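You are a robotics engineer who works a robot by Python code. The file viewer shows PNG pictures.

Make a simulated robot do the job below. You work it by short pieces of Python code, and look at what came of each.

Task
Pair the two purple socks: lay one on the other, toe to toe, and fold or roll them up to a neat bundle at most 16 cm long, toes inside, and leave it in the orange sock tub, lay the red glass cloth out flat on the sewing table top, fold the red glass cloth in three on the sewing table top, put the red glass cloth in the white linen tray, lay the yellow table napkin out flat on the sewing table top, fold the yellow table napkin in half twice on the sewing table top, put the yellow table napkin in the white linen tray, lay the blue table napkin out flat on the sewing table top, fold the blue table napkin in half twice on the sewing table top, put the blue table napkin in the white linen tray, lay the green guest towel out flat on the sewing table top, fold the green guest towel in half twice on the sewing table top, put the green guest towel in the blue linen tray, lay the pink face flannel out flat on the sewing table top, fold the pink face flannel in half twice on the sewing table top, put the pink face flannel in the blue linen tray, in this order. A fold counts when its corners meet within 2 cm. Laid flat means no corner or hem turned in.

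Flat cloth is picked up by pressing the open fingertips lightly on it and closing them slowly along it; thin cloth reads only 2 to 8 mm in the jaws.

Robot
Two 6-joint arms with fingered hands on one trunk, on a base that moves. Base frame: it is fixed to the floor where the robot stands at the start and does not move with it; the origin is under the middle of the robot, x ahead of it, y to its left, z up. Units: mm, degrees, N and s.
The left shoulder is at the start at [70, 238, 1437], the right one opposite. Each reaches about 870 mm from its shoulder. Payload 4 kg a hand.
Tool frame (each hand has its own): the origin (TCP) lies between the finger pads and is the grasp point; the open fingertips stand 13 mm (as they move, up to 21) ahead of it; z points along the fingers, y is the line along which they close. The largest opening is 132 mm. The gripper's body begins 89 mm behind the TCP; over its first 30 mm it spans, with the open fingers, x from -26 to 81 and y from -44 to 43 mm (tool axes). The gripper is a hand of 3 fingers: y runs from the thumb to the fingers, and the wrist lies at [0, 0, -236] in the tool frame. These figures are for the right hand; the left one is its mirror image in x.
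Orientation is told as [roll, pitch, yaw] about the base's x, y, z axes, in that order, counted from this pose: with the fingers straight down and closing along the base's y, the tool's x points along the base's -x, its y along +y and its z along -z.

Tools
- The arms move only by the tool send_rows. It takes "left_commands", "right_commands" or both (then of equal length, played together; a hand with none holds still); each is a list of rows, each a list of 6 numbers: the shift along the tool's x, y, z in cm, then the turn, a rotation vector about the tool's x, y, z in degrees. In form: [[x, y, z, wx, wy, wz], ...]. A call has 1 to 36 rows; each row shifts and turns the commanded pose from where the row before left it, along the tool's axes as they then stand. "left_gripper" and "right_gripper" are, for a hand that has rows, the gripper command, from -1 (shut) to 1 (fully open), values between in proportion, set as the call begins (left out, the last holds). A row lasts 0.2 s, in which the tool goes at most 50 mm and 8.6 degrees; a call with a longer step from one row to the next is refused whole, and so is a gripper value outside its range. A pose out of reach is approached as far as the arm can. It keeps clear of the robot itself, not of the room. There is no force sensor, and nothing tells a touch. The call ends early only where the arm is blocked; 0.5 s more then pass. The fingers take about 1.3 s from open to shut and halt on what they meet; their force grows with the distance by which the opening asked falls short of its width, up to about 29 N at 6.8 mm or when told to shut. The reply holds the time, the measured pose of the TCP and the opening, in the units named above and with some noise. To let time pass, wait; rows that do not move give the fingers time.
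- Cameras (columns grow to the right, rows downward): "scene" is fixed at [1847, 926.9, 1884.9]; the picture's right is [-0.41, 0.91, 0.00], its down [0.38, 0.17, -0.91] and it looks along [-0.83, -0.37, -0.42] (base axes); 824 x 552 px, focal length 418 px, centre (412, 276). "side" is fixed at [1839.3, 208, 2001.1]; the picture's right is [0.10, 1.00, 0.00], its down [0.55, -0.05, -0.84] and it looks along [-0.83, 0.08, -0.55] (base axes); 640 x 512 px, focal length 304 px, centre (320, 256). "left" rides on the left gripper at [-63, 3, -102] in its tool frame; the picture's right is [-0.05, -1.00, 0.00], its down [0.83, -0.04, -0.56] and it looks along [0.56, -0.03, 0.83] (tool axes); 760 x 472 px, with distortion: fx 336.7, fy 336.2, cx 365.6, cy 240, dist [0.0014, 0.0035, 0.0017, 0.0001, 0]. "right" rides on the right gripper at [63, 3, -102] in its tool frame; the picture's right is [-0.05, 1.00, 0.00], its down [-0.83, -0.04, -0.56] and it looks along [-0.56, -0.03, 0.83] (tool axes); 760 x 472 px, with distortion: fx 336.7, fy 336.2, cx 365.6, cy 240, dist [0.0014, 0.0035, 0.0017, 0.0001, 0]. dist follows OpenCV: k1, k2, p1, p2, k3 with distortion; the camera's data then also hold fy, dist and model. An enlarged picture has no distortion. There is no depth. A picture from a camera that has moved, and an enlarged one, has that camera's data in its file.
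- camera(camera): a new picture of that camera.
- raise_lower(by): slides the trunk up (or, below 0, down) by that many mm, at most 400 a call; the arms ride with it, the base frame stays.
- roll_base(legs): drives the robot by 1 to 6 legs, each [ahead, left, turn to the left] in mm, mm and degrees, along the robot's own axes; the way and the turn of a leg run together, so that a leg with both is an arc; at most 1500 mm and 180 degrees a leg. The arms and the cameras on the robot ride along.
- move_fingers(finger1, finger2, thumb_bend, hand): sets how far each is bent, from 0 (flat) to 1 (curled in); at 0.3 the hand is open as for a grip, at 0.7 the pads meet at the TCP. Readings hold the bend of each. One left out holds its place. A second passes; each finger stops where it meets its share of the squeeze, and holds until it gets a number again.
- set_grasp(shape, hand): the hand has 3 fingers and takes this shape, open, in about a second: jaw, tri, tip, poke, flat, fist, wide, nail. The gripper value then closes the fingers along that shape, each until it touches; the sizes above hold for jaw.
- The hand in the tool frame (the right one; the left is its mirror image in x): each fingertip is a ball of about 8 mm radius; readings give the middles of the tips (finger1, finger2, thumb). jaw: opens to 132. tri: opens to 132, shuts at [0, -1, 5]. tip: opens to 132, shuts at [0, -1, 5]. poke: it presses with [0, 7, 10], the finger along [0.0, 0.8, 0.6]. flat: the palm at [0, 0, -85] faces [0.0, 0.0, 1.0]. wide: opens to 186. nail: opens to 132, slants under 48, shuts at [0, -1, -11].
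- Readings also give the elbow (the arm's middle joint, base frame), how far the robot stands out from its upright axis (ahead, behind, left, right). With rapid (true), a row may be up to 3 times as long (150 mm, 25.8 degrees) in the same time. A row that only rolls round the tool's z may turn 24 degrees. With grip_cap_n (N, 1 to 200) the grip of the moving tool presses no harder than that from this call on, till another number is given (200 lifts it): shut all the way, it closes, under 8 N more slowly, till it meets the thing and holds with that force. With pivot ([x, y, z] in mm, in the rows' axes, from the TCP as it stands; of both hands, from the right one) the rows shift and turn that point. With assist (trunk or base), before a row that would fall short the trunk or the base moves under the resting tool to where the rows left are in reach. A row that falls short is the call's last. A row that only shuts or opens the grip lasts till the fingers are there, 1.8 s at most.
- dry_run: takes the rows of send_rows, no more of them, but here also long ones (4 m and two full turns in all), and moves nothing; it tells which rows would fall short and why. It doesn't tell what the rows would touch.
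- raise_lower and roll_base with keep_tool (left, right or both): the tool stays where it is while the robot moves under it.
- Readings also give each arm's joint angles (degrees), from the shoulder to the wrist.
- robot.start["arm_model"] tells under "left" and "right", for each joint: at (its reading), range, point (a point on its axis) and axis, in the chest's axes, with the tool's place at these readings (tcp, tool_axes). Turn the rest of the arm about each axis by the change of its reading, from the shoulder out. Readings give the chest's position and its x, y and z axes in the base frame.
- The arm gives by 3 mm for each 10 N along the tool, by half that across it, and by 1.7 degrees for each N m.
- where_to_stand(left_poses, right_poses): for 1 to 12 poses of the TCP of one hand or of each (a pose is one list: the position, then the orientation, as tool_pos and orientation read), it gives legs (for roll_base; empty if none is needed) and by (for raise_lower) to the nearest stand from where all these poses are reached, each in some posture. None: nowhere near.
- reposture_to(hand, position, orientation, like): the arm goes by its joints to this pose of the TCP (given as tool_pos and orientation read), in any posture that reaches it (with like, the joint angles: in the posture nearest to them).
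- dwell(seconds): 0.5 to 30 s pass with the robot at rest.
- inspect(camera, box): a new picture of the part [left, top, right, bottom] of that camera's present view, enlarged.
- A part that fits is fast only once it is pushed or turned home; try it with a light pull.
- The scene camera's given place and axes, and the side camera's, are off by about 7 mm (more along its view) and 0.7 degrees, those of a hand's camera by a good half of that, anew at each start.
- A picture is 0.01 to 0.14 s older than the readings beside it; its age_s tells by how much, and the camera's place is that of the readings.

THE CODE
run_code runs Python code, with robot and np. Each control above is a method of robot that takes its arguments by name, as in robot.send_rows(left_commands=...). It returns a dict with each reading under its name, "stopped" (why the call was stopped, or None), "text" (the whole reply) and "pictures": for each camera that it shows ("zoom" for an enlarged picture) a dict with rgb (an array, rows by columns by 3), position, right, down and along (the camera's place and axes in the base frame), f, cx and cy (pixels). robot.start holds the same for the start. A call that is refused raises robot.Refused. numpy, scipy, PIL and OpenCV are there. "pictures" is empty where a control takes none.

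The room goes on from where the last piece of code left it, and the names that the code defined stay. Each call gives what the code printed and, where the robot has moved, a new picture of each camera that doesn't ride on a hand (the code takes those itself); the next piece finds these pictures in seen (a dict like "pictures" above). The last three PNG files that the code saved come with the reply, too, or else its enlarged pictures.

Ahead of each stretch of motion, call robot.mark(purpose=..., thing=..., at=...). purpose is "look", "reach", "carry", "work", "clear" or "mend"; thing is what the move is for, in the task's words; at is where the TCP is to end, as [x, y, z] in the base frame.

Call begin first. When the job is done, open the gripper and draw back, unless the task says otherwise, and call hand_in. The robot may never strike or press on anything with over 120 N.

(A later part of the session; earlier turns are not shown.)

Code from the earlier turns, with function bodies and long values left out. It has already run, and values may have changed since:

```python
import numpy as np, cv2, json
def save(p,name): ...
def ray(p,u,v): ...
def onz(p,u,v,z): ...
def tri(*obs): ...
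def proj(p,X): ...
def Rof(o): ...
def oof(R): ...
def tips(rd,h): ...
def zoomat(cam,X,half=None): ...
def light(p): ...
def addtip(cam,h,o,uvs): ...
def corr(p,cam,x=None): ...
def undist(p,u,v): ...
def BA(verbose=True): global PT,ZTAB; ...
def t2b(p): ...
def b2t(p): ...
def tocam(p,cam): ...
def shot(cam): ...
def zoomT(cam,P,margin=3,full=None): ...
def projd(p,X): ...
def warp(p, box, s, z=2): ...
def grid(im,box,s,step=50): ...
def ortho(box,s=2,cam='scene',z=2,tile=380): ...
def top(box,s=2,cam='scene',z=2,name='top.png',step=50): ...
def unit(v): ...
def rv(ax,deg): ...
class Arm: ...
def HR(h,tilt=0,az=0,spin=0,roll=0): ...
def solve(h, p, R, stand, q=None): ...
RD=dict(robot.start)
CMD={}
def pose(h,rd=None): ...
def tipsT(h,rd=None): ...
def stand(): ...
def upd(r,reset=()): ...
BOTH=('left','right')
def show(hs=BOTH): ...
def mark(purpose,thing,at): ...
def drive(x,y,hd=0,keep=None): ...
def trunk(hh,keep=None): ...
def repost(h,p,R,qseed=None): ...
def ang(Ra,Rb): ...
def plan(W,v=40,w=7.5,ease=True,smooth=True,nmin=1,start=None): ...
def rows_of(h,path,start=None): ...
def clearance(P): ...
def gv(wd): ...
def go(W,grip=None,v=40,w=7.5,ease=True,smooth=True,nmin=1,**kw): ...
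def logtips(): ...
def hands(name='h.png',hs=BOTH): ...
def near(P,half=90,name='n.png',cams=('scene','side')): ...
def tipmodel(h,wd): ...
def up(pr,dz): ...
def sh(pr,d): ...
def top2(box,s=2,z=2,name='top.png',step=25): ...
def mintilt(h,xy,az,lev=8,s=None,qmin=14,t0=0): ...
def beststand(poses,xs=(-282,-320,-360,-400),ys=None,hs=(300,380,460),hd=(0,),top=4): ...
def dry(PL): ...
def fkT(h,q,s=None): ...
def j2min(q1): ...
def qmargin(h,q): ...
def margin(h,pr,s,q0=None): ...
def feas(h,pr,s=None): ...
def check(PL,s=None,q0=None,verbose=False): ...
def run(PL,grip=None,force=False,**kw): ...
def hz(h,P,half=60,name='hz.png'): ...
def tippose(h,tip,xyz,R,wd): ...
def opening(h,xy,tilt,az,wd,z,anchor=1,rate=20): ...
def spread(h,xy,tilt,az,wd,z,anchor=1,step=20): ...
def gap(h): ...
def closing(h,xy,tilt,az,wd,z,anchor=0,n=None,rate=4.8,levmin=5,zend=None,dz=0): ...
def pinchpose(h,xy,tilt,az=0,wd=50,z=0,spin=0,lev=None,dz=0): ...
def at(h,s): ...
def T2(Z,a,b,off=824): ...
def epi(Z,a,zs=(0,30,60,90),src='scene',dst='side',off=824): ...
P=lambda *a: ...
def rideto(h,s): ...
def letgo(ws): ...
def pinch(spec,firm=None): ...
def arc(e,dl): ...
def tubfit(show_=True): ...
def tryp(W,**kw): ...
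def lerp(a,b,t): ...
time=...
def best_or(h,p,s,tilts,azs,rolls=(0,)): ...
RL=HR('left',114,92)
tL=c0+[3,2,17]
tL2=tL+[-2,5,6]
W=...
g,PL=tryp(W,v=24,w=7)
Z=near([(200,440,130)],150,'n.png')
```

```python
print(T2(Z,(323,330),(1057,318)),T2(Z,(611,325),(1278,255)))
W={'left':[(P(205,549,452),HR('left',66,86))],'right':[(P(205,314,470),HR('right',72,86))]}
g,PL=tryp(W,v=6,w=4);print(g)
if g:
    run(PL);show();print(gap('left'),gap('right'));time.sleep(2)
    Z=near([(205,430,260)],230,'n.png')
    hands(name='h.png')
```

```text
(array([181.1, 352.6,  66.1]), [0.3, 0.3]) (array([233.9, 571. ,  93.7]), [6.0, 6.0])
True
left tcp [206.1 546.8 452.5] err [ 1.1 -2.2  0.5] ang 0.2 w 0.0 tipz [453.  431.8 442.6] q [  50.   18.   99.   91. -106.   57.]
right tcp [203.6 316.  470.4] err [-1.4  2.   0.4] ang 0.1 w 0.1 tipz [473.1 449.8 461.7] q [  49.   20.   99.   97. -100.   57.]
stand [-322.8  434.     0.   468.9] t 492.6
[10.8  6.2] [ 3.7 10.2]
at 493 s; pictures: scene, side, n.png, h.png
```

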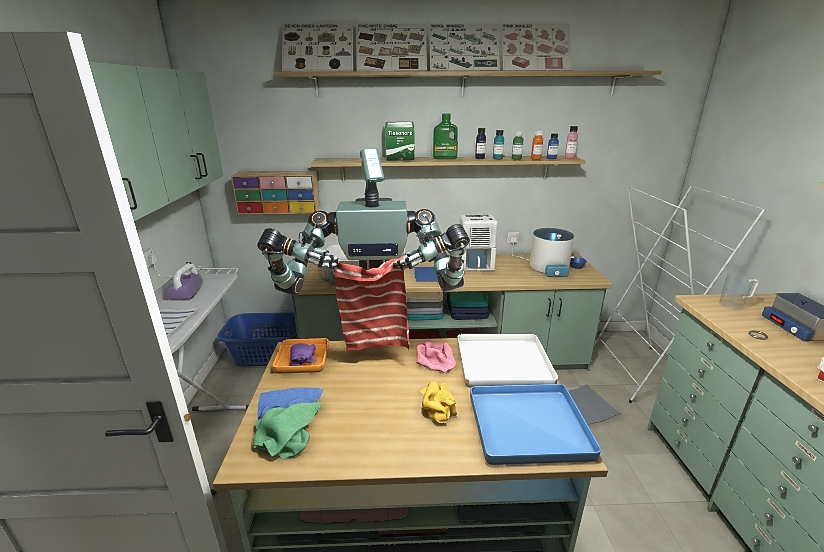

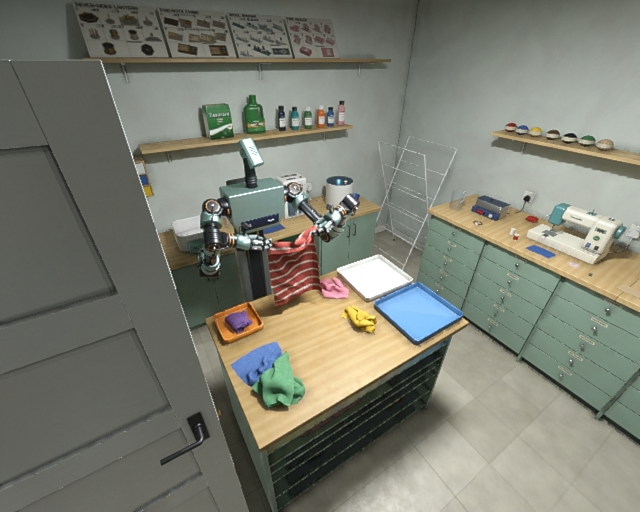

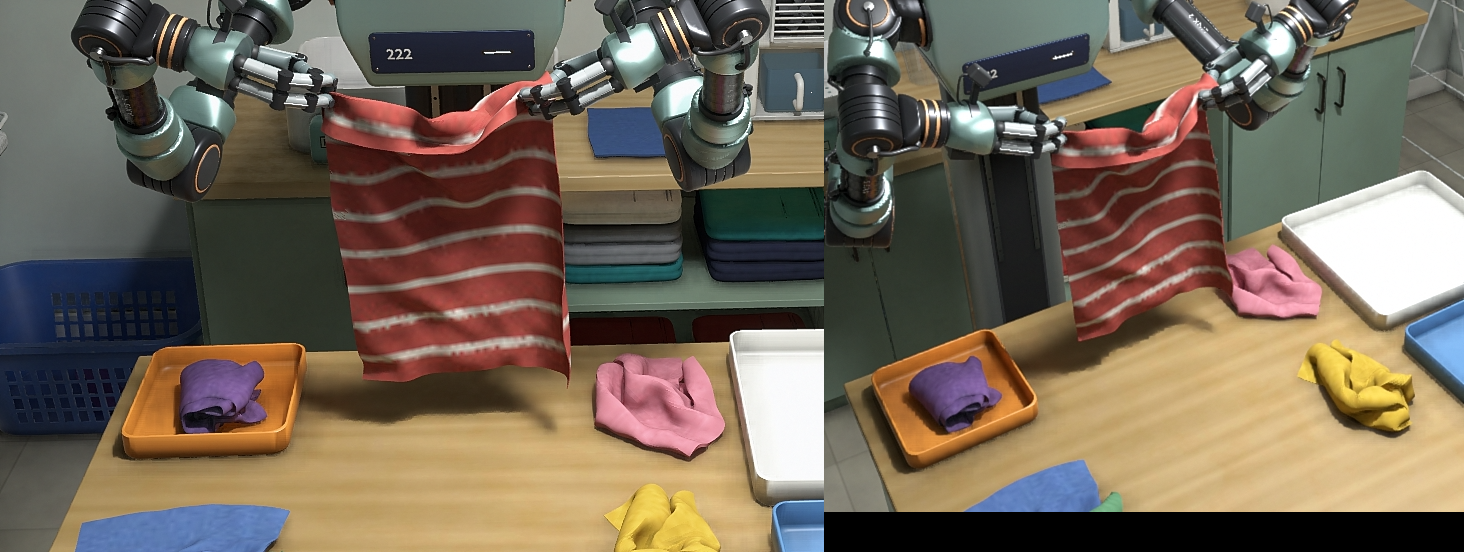

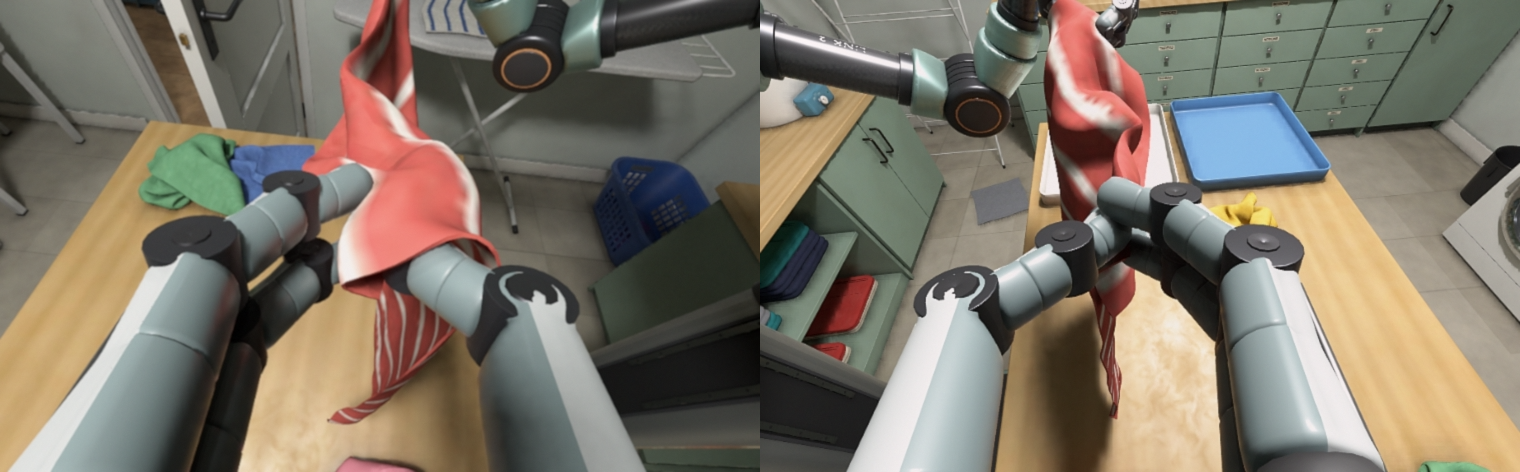

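```python
W={'left':[(P(205,560,452),HR('left',62,86))],'right':[(P(205,303,470),HR('right',72,86))]}
g,PL=tryp(W,v=6,w=4);print(g)
if g:
    run(PL);show();print(gap('left'),gap('right'));time.sleep(2)
    Z=near([(205,430,260)],230,'n.png')
    hands(name='h.png')
```

```text
True
left tcp [205.8 558.1 453.2] err [ 0.8 -1.9  1.2] ang 0.2 w 0.0 tipz [452.9 432.6 442.9] q [  52.   18.   98.   90. -110.   58.]
right tcp [203.3 303.5 468.9] err [-1.7  0.5 -1.1] ang 0.2 w 0.1 tipz [471.7 448.3 460.2] q [ 48.  23.  99.  99. -99.  56.]
stand [-322.7  434.     0.   469. ] t 493.9
[10.8  6.2] [ 3.7 10.2]
at 496 s; pictures: scene, side, n.png, h.png
```

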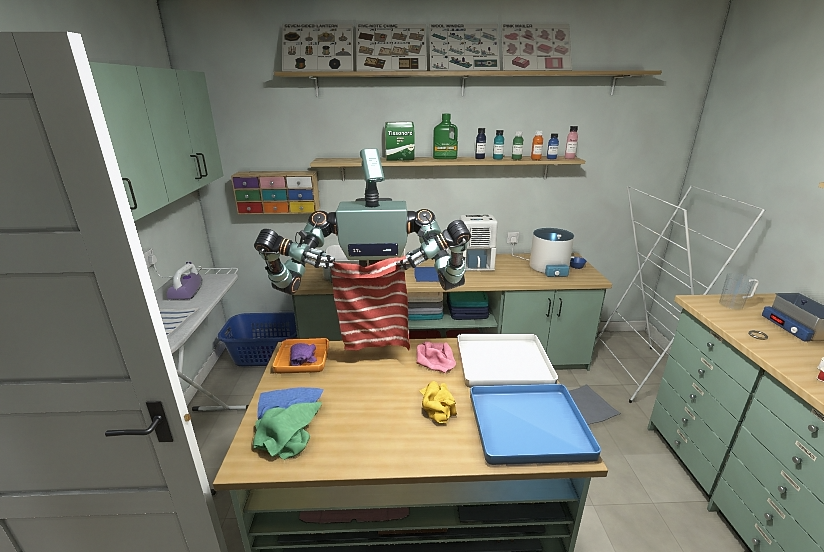

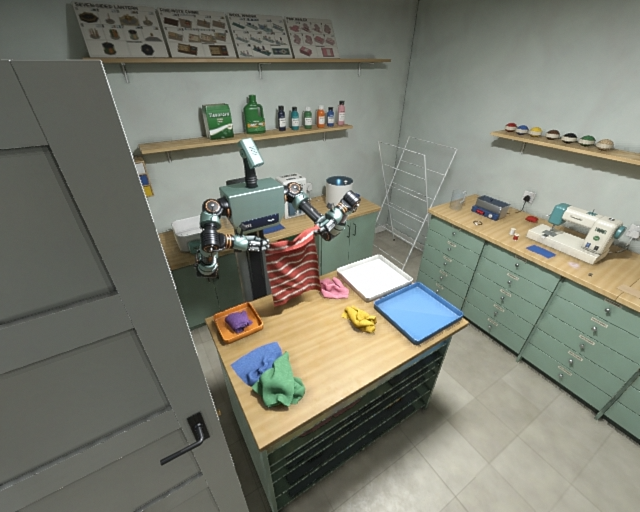

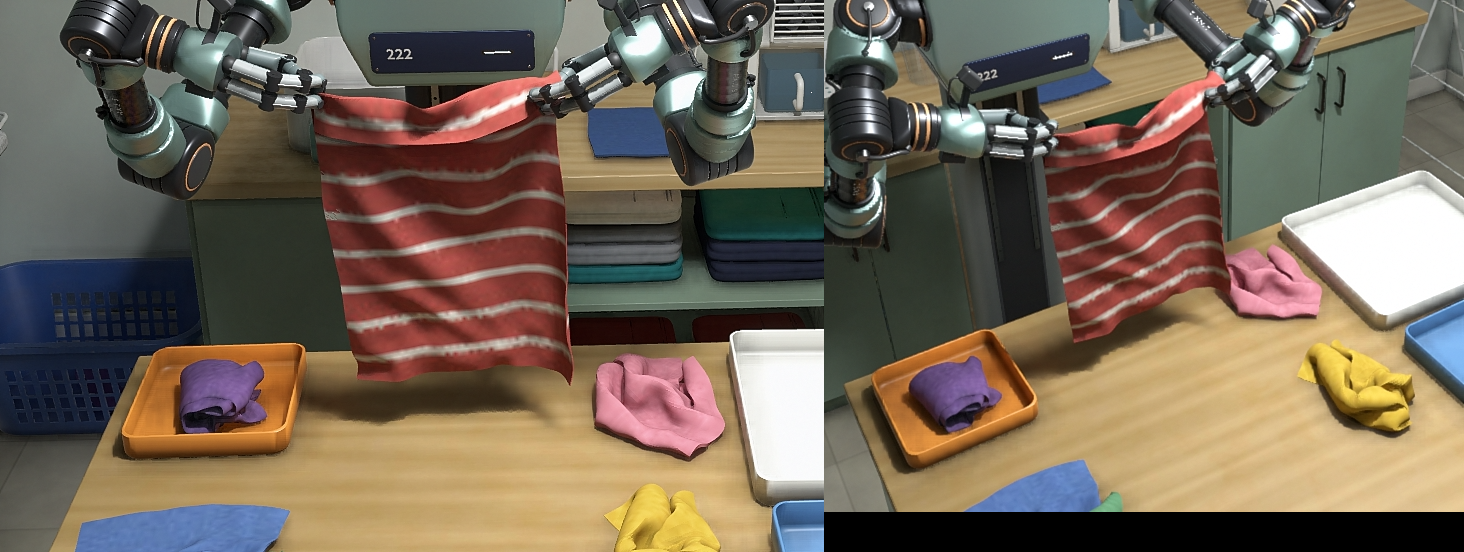

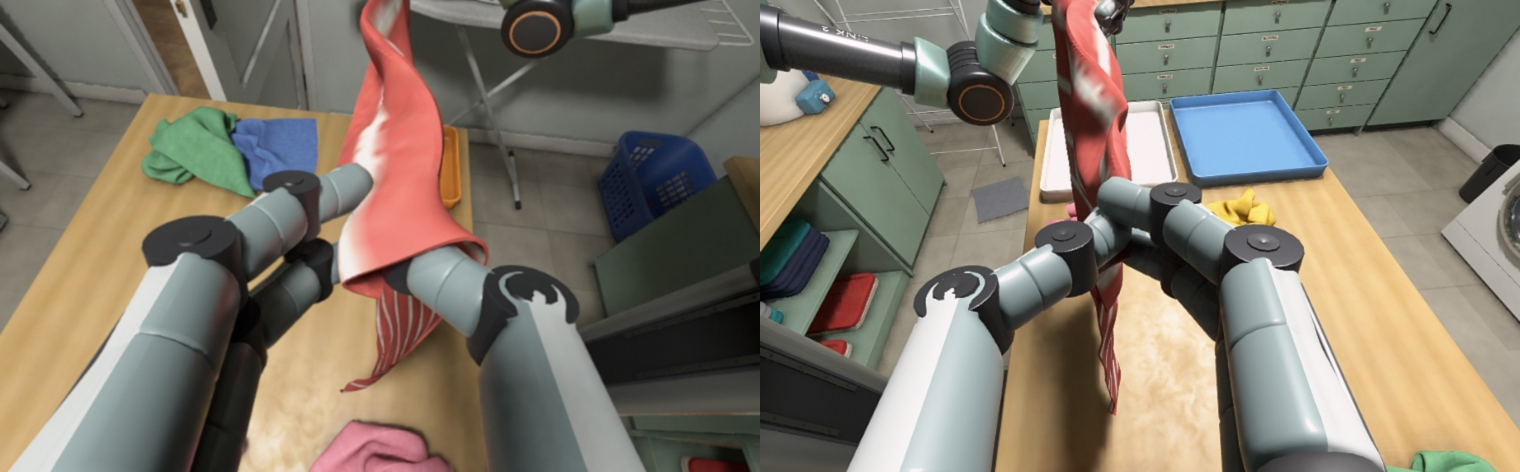

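```python
def laypath(X0,yc0,yc1,hw=130):
    # (dx, z_right, tilt, az, roll)
    rows=[(0,425,62,90,0,yc0),(10,402,62,90,0,yc0),(55,390,64,88,0,yc1),(175,310,60,86,6,yc1),(285,210,50,85,16,yc1),(365,110,38,84,27,yc1),(412,38,30,84,34,yc1)]
    W={'left':[],'right':[]}
    for i,(dx,z,t,a,r,yc) in enumerate(rows):
        f=i/(len(rows)-1);e=max(0,(300-z)/262)
        W['right'].append((P(X0+dx,yc-hw,z),HR('right',t,a,0,r)))
        W['left'].append((P(X0+dx+26*e,yc+hw,z-16*(1-e)-6*e),HR('left',t,a,0,r)))
    return W
for s in ((-322,433,0,400),(-322,433,0,340),(-300,433,0,400),(-290,433,0,360),(-290,433,0,420)):
    W=laypath(50,448,425)
    print(s,[min(margin(h,W[h][i],s) for h in BOTH).round() for i in range(7)],
      [min(margin(h,(P(365,425+sg*128,16),HR(h,t,88)),s) for h,sg in (('left',1),('right',-1))).round() for t in (10,20)],
      [min(margin(h,(P(70,425+sg*128,30),HR(h,t,88,0,30)),s) for h,sg in (('left',1),('right',-1))).round() for t in (30,45)])
```

```text
(-322, 433, 0, 400) [np.float64(11.0), np.float64(11.0), np.float64(15.0), np.float64(9.0), np.float64(15.0), np.float64(23.0), np.float64(-5.0)] [np.float64(-2.0), np.float64(-1.0)] [np.float64(5.0), np.float64(9.0)]
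(-322, 433, 0, 340) [np.float64(9.0), np.float64(10.0), np.float64(12.0), np.float64(6.0), np.float64(11.0), np.float64(26.0), np.float64(10.0)] [np.float64(11.0), np.float64(13.0)] [np.float64(0.0), np.float64(5.0)]
(-300, 433, 0, 400) [np.float64(9.0), np.float64(9.0), np.float64(12.0), np.float64(10.0), np.float64(14.0), np.float64(29.0), np.float64(13.0)] [np.float64(17.0), np.float64(18.0)] [np.float64(3.0), np.float64(7.0)]
(-290, 433, 0, 360) [np.float64(10.0), np.float64(10.0), np.float64(13.0), np.float64(8.0), np.float64(11.0), np.float64(27.0), np.float64(22.0)] [np.float64(12.0), np.float64(13.0)] [np.float64(-17.0), np.float64(3.0)]
(-290, 433, 0, 420) [np.float64(7.0), np.float64(7.0), np.float64(11.0), np.float64(12.0), np.float64(15.0), np.float64(30.0), np.float64(15.0)] [np.float64(19.0), np.float64(19.0)] [np.float64(4.0), np.float64(8.0)]
at 496 s; pictures: none, as the robot has not moved
```

```python
W=laypath(50,448,425)
s0=stand();dS=np.array([-300-s0[0],0,400-s0[3]])
W0={h:[(W[h][0][0]-dS,W[h][0][1])] for h in BOTH}
g,PL=tryp(W0,v=20,w=5);print(g,len(PL['left']))
if g:
    mark('work','red glass cloth',(470,425,35))
    run(PL);drive(-300,433);trunk(400);show();print(gap('left'),gap('right'));time.sleep(1)
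    Z=near([(50,440,200)],220,'n.png')
    Z2=near([(50,560,50)],70,'n2.png')
```

```text
True 11
left tcp [ 54.9 577.4 410.9] err [0. 0. 0.] ang 0.0 w 0.0 tipz [410.6 390.3 400.6] q [ 40.  52. 130. 124. -86.  70.]
right tcp [ 55.6 321.2 425.7] err [0. 0. 0.] ang 0.0 w 0.1 tipz [427.1 405.1 417. ] q [ 46.  38. 130. 116. -94.  81.]
stand [-295.   436.1    0.2  402.2] t 502.4
[10.8  6.2] [ 3.7 10.2]
at 505 s; pictures: scene, side, n.png, n2.png
```

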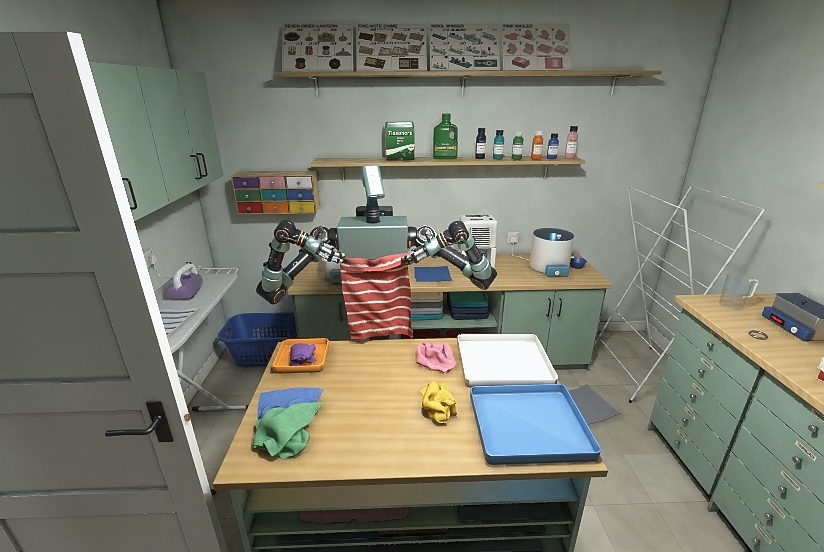

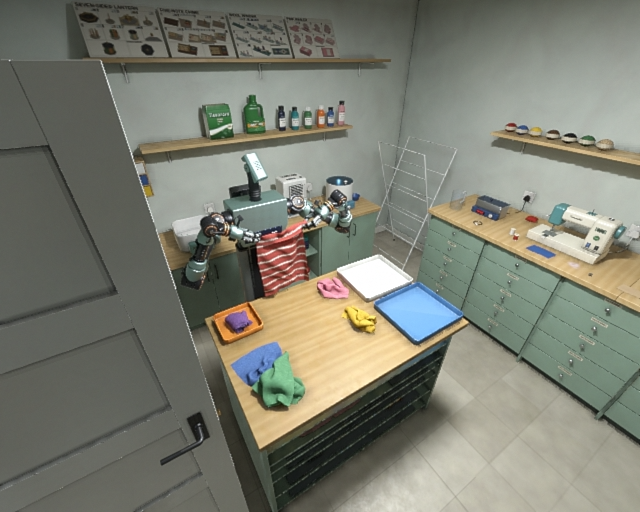

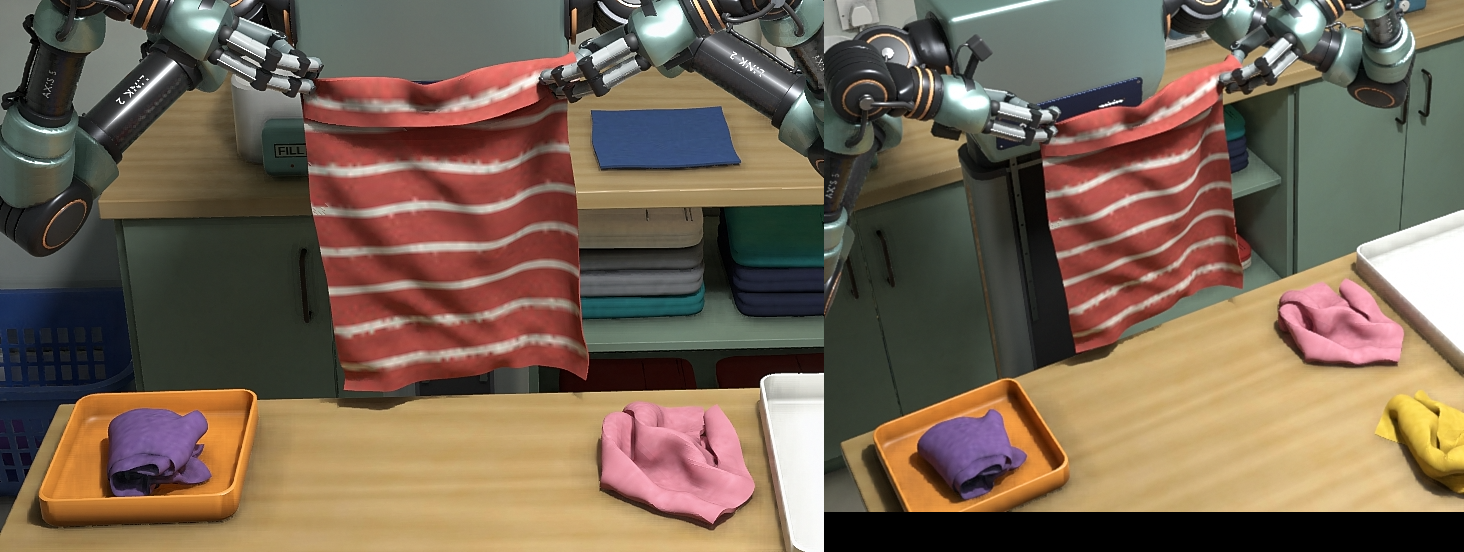

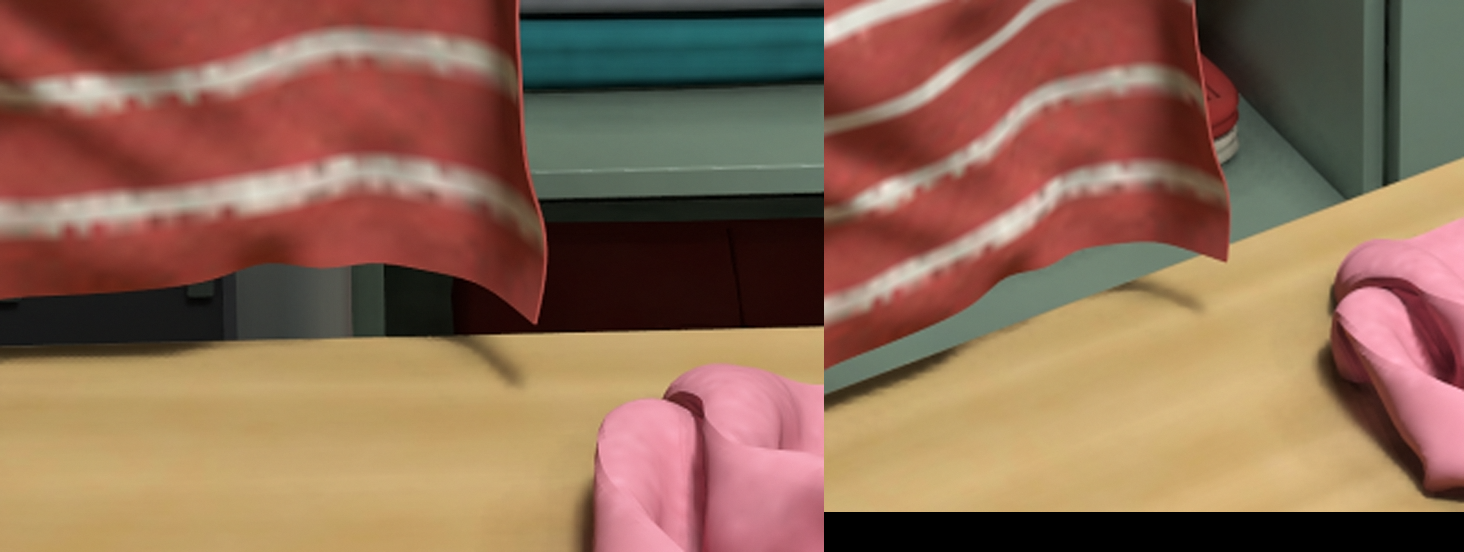

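```python
print(T2(Z2,(537,323),(1226,261)),T2(Z,(345,390),(1077,352)))
W=laypath(52,448,425)
W1={h:[(W[h][1][0]+[0,0,-4],W[h][1][1]),(W[h][2][0]+[8,0,-8],W[h][2][1]),lerp(W[h][2],W[h][3],.6)] for h in BOTH}
g,PL=tryp(W1,v=[12,16,24],w=5);print(g,len(PL['left']))
if g:
    run(PL);show();print(gap('left'),gap('right'))
    Z=near([(80,430,40)],170,'n.png')
    Z2=near([(60,555,20)],70,'n2.png')
```

```text
(array([ 45.5, 602.1,  31.5]), [0.8, 0.8]) (array([ 25.6, 331.5,  26.9]), [0.6, 0.6])
True 11
left tcp [180.5 555.4 324.1] err [ 1.5  0.4 -1.9] ang 0.2 w 0.0 tipz [324.  303.5 313.4] q [  37.   24.  114.   93. -103.   55.]
right tcp [179.1 295.4 341.3] err [ 0.1  0.4 -0.7] ang 0.4 w 0.1 tipz [342.7 321.2 332.5] q [  38.   29.  113.   98. -101.   56.]
stand [-293.9  437.     0.2  401.6] t 508.8
[10.8  6.2] [ 3.7 10.2]
at 509 s; pictures: scene, side, n.png, n2.png
```

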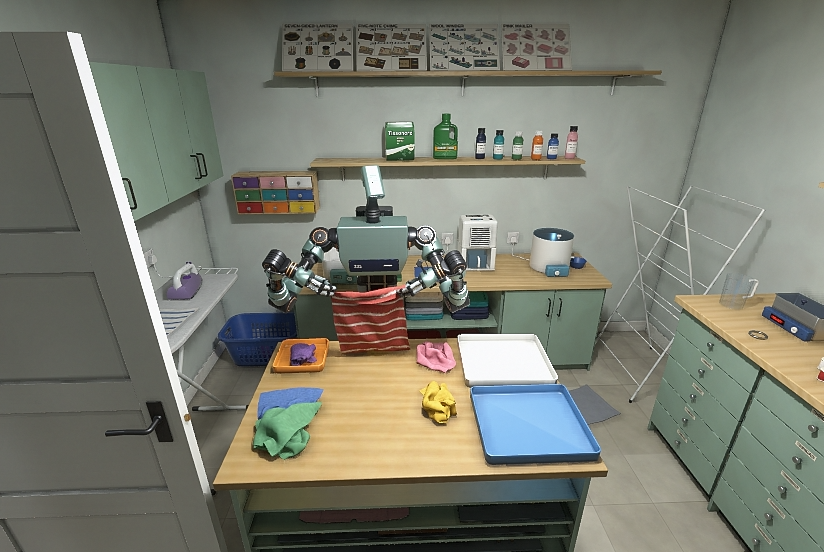

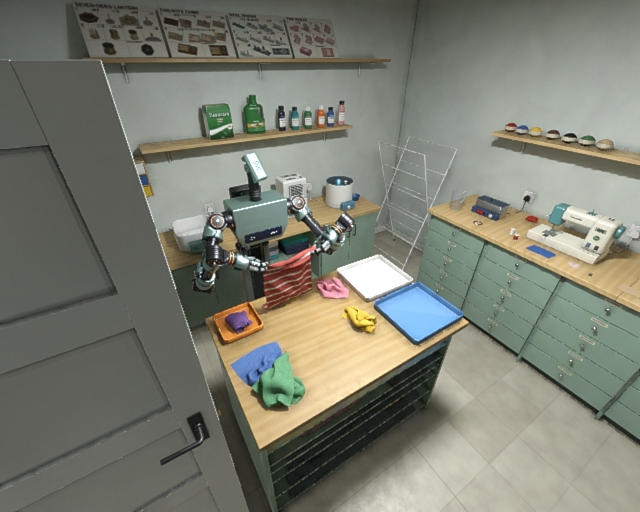

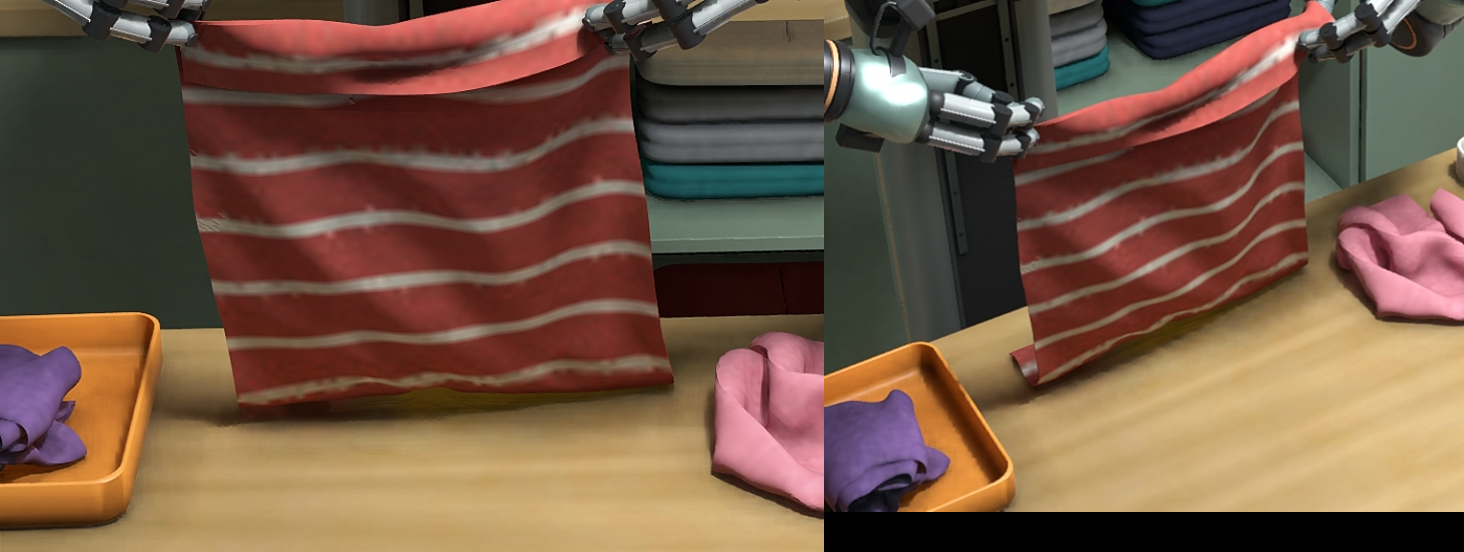

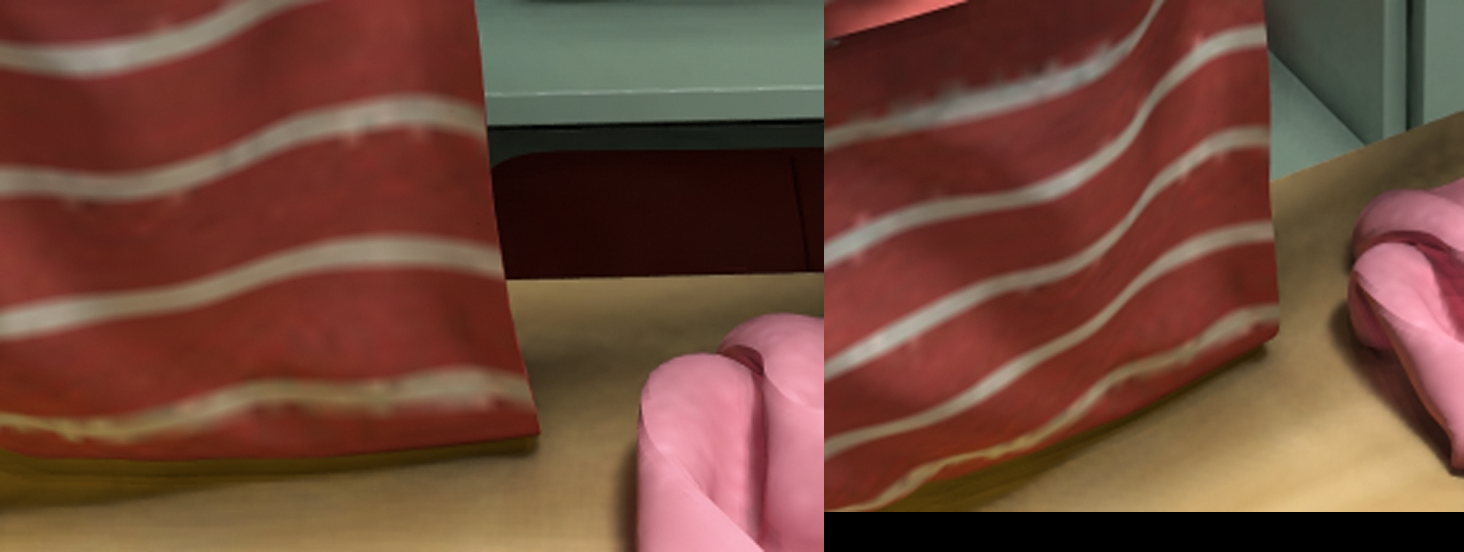

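```python
W2={h:[(W[h][3][0]+[-8,0,-6],W[h][3][1]),(W[h][4][0]+[-10,0,-4],W[h][4][1]),(W[h][5][0]+[-4,0,0],W[h][5][1]),(W[h][6][0]+[-6,0,24],W[h][6][1])] for h in BOTH}
g,PL=tryp(W2,v=[26,30,30,20],w=6);print(g,len(PL['left']))
if g:
    run(PL);show();print(gap('left'),gap('right'))
    top2((0,580,230,630),1.25,3,'t2.png',50)
    Z=near([(455,425,40)],165,'n.png')
    hands(name='h.png')
```

```text
True 17
left tcp [483.7 554.4  55.9] err [-0.3 -0.6 -0.1] ang 0.4 w 0.0 tipz [50.8 39.5 41.2] q [ 51.  -1.  45.  29. -63.  -9.]
right tcp [456.5 292.8  61.3] err [-1.5 -2.2 -0.7] ang 0.2 w 0.1 tipz [56.  47.9 50.6] q [ 43.   1.  60.  30. -70.  -6.]
stand [-293.2  435.6    0.2  402.5] t 512.7
[10.3  5.7] [ 3.5 10.1]
at 513 s; pictures: scene, side, t2.png, n.png, h.png
```

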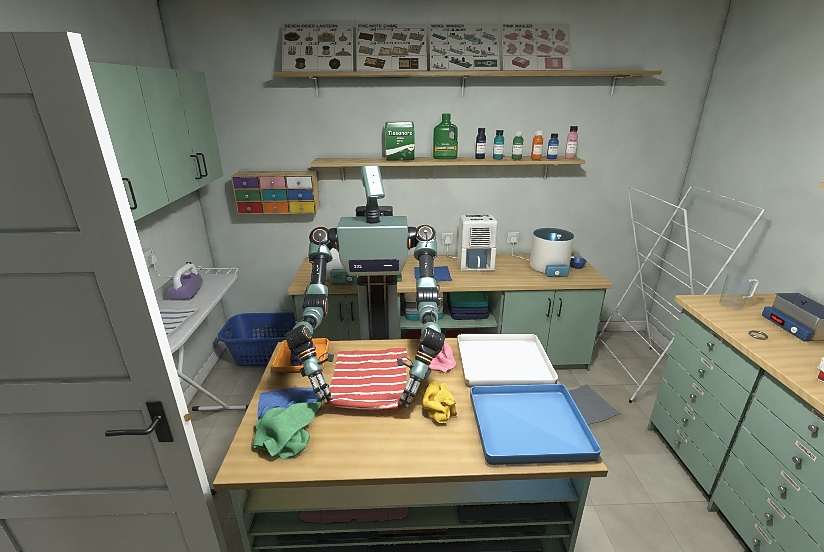

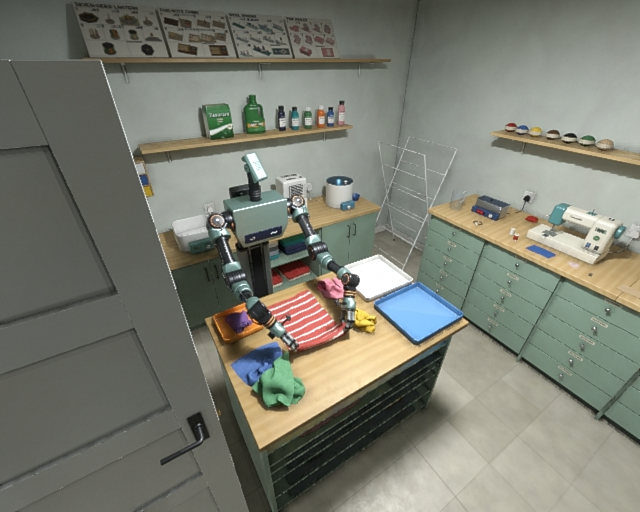

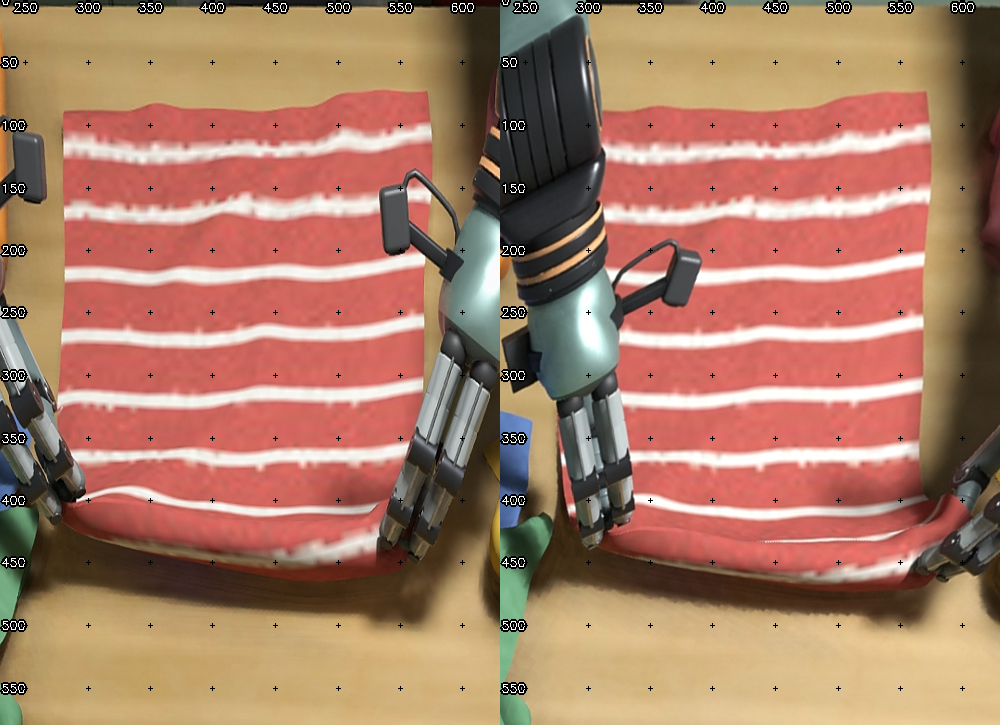

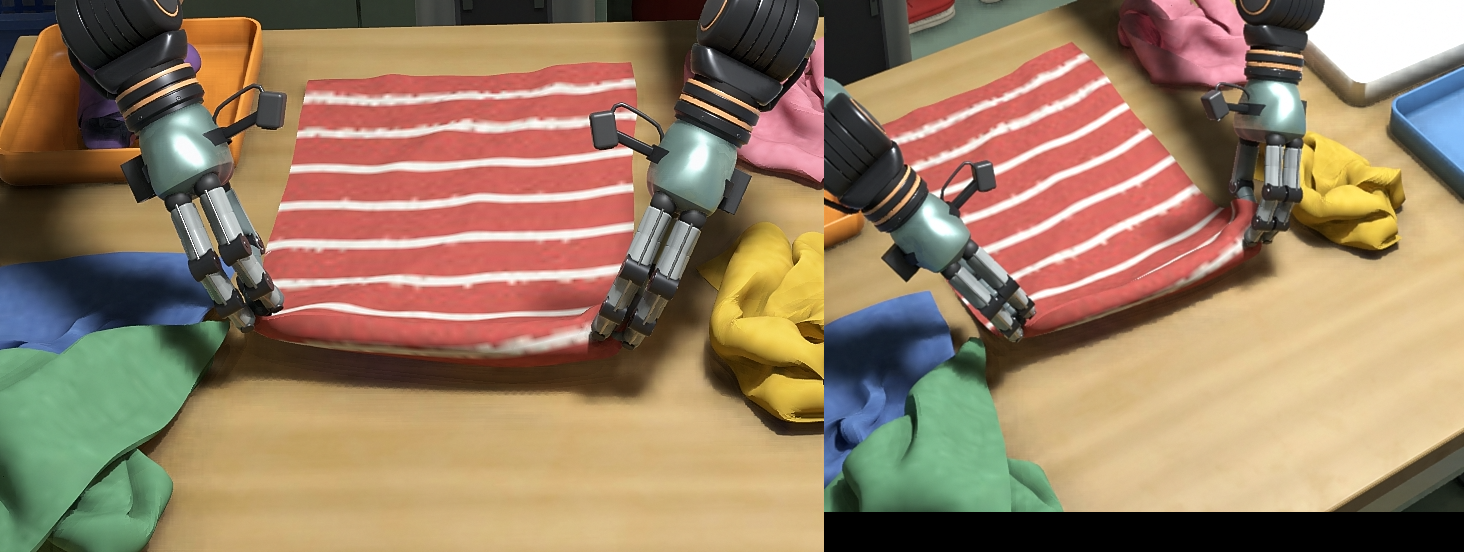

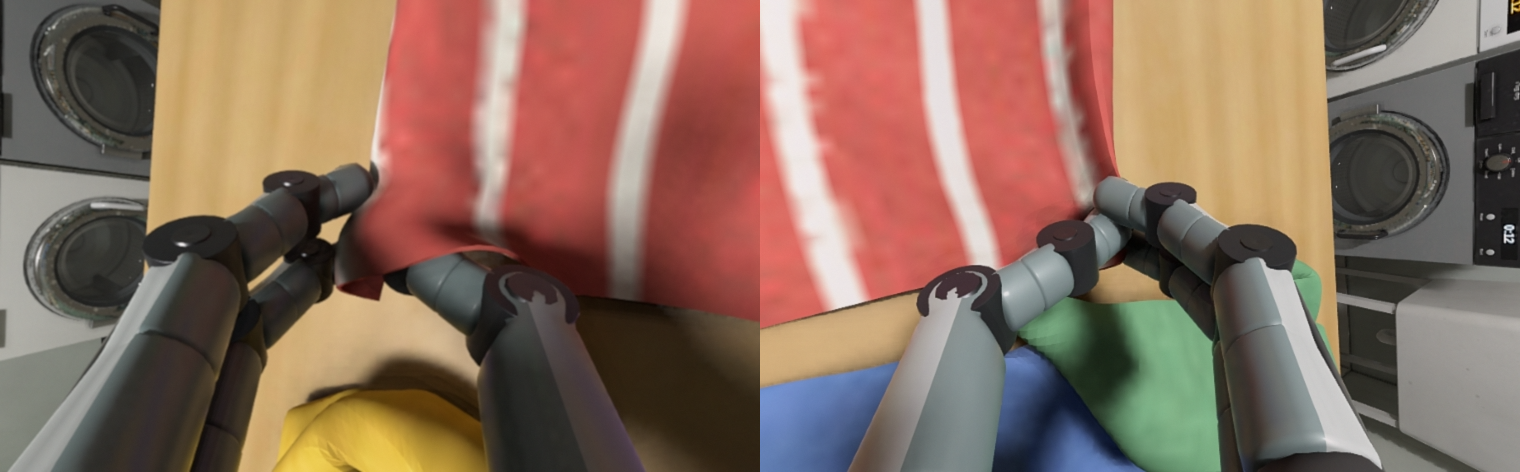

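```python
c={h:CMD[h] for h in BOTH}
W3={'right':[sh(c['right'],[-40,0,-4]),sh(c['right'],[-66,0,-20])],'left':[sh(c['left'],[-40,0,-6]),sh(c['left'],[-64,0,-24])]}
g,PL=tryp(W3,v=[16,12]);print(g,len(PL['left']))
if g:
    run(PL);show();print(gap('left'),gap('right'))
    Z=near([(420,425,30)],165,'n.png')
    hands(name='h.png')
```

```text
True 7
left tcp [420.6 555.4  30.8] err [ 0.6  0.4 -1.2] ang 0.4 w 0.0 tipz [25.7 14.4 16.1] q [ 35.  -2.  69.  27. -70.  -5.]
right tcp [392.  294.5  40.5] err [-0.  -0.5 -1.5] ang 0.2 w 0.1 tipz [35.2 27.1 29.8] q [ 29.   1.  80.  29. -75.  -3.]
stand [-293.6  436.3    0.2  403. ] t 514.7
[10.3  5.7] [ 3.5 10.1]
at 515 s; pictures: scene, side, n.png, h.png
```

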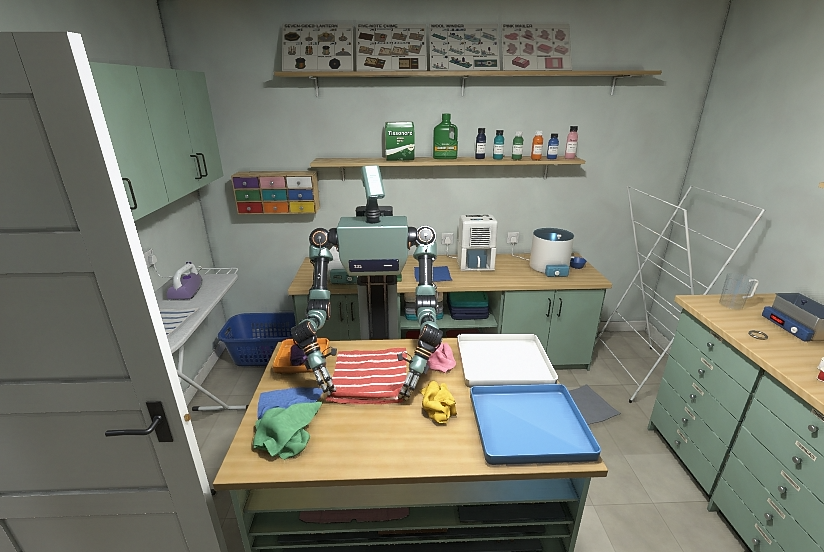

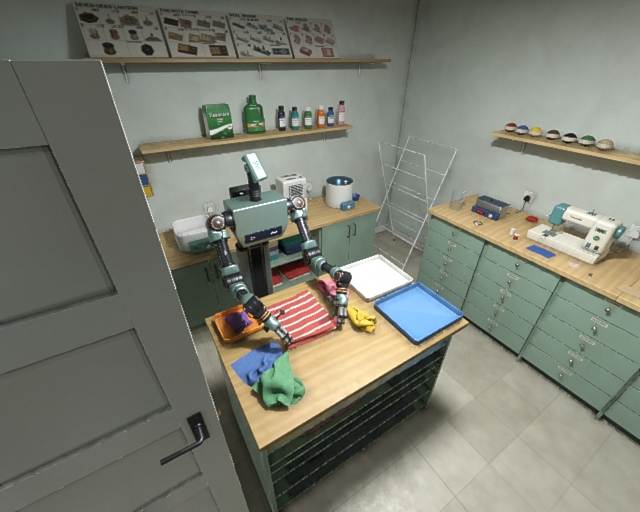

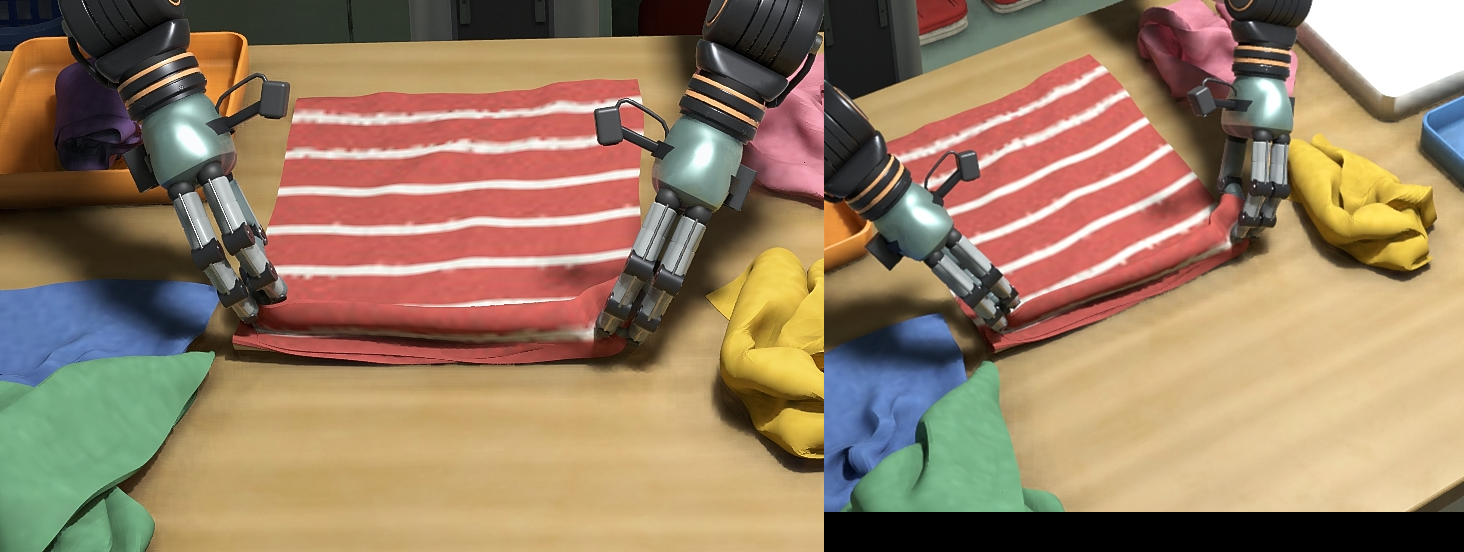

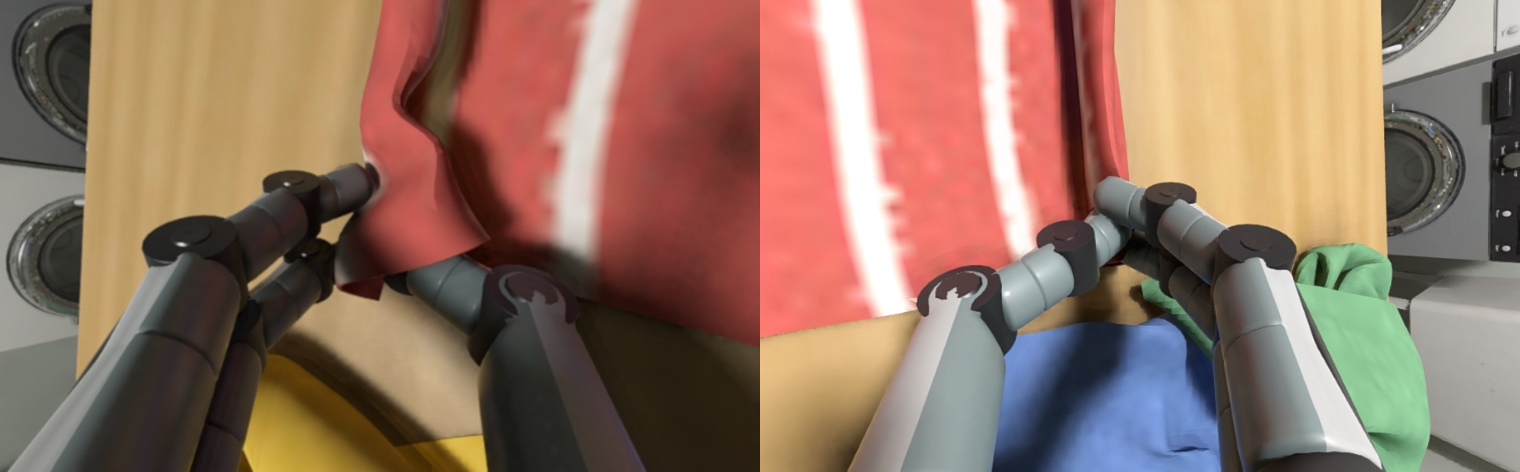

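```python
show(['left','right'])
print(gap('left'),gap('right'))
top2((0,740,200,800),1.2,2,'a.png')
hands(name='h.png')
```

```text
left tcp [420.6 555.4  30.8] err [ 0.6  0.4 -1.2] ang 0.4 w 0.0 tipz [25.7 14.4 16.1] q [ 35.  -2.  69.  27. -70.  -5.]
right tcp [392.  294.5  40.5] err [-0.  -0.5 -1.5] ang 0.2 w 0.1 tipz [35.2 27.1 29.8] q [ 29.   1.  80.  29. -75.  -3.]
stand [-293.6  436.3    0.2  403. ] t 514.7
[10.3  5.7] [ 3.5 10.1]
at 515 s; pictures: a.png, h.png
```

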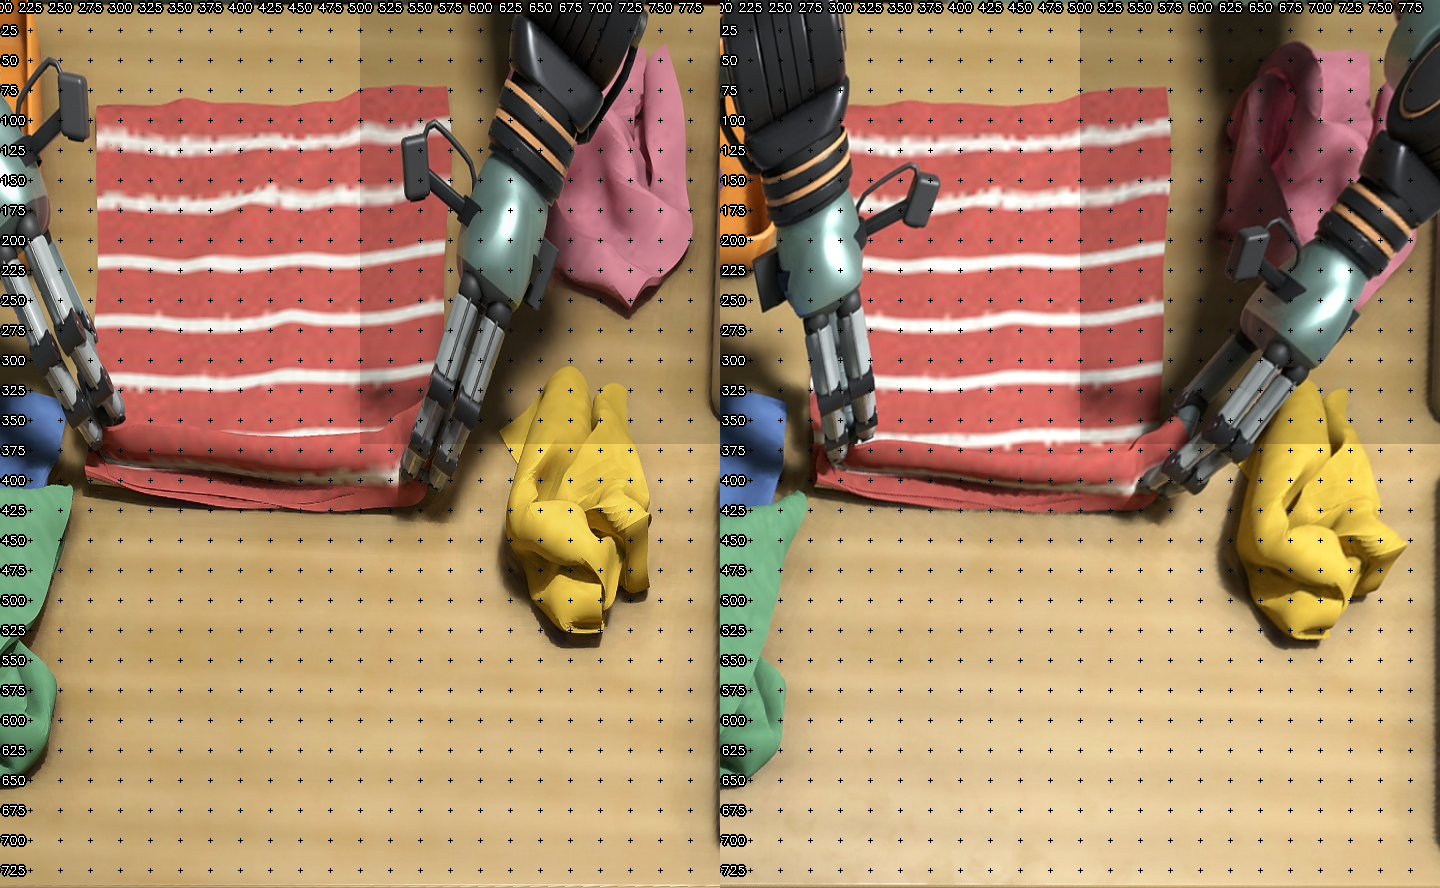

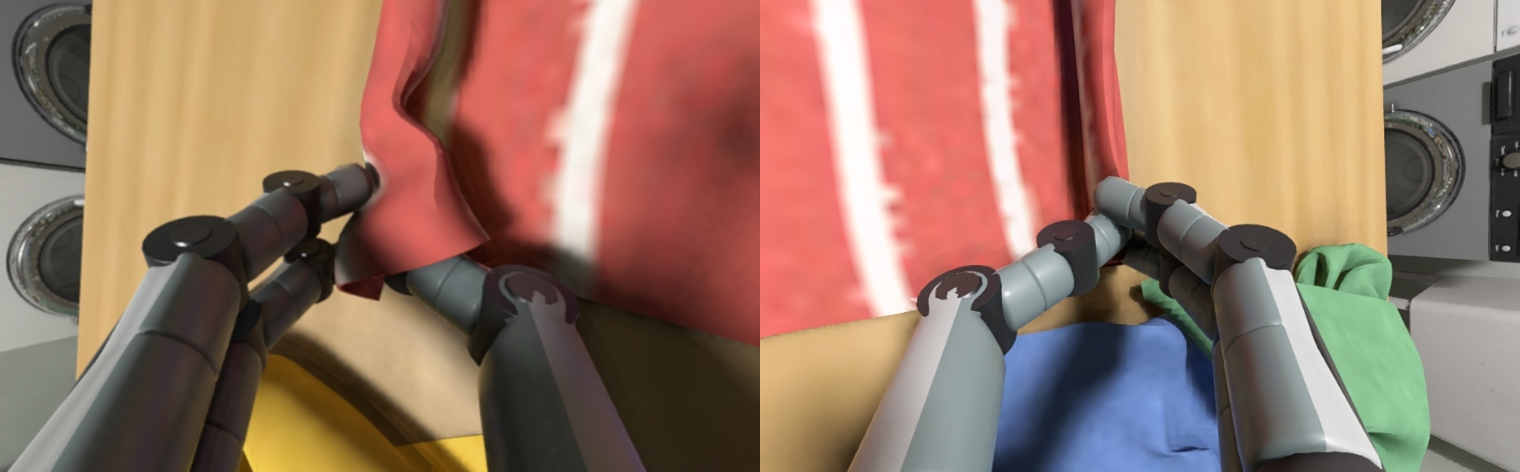

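```python
Z=near([P(400,290,20),P(420,560,20)],70,'z.png')
import inspect as _i
```

```text
at 515 s; pictures: z.png
```

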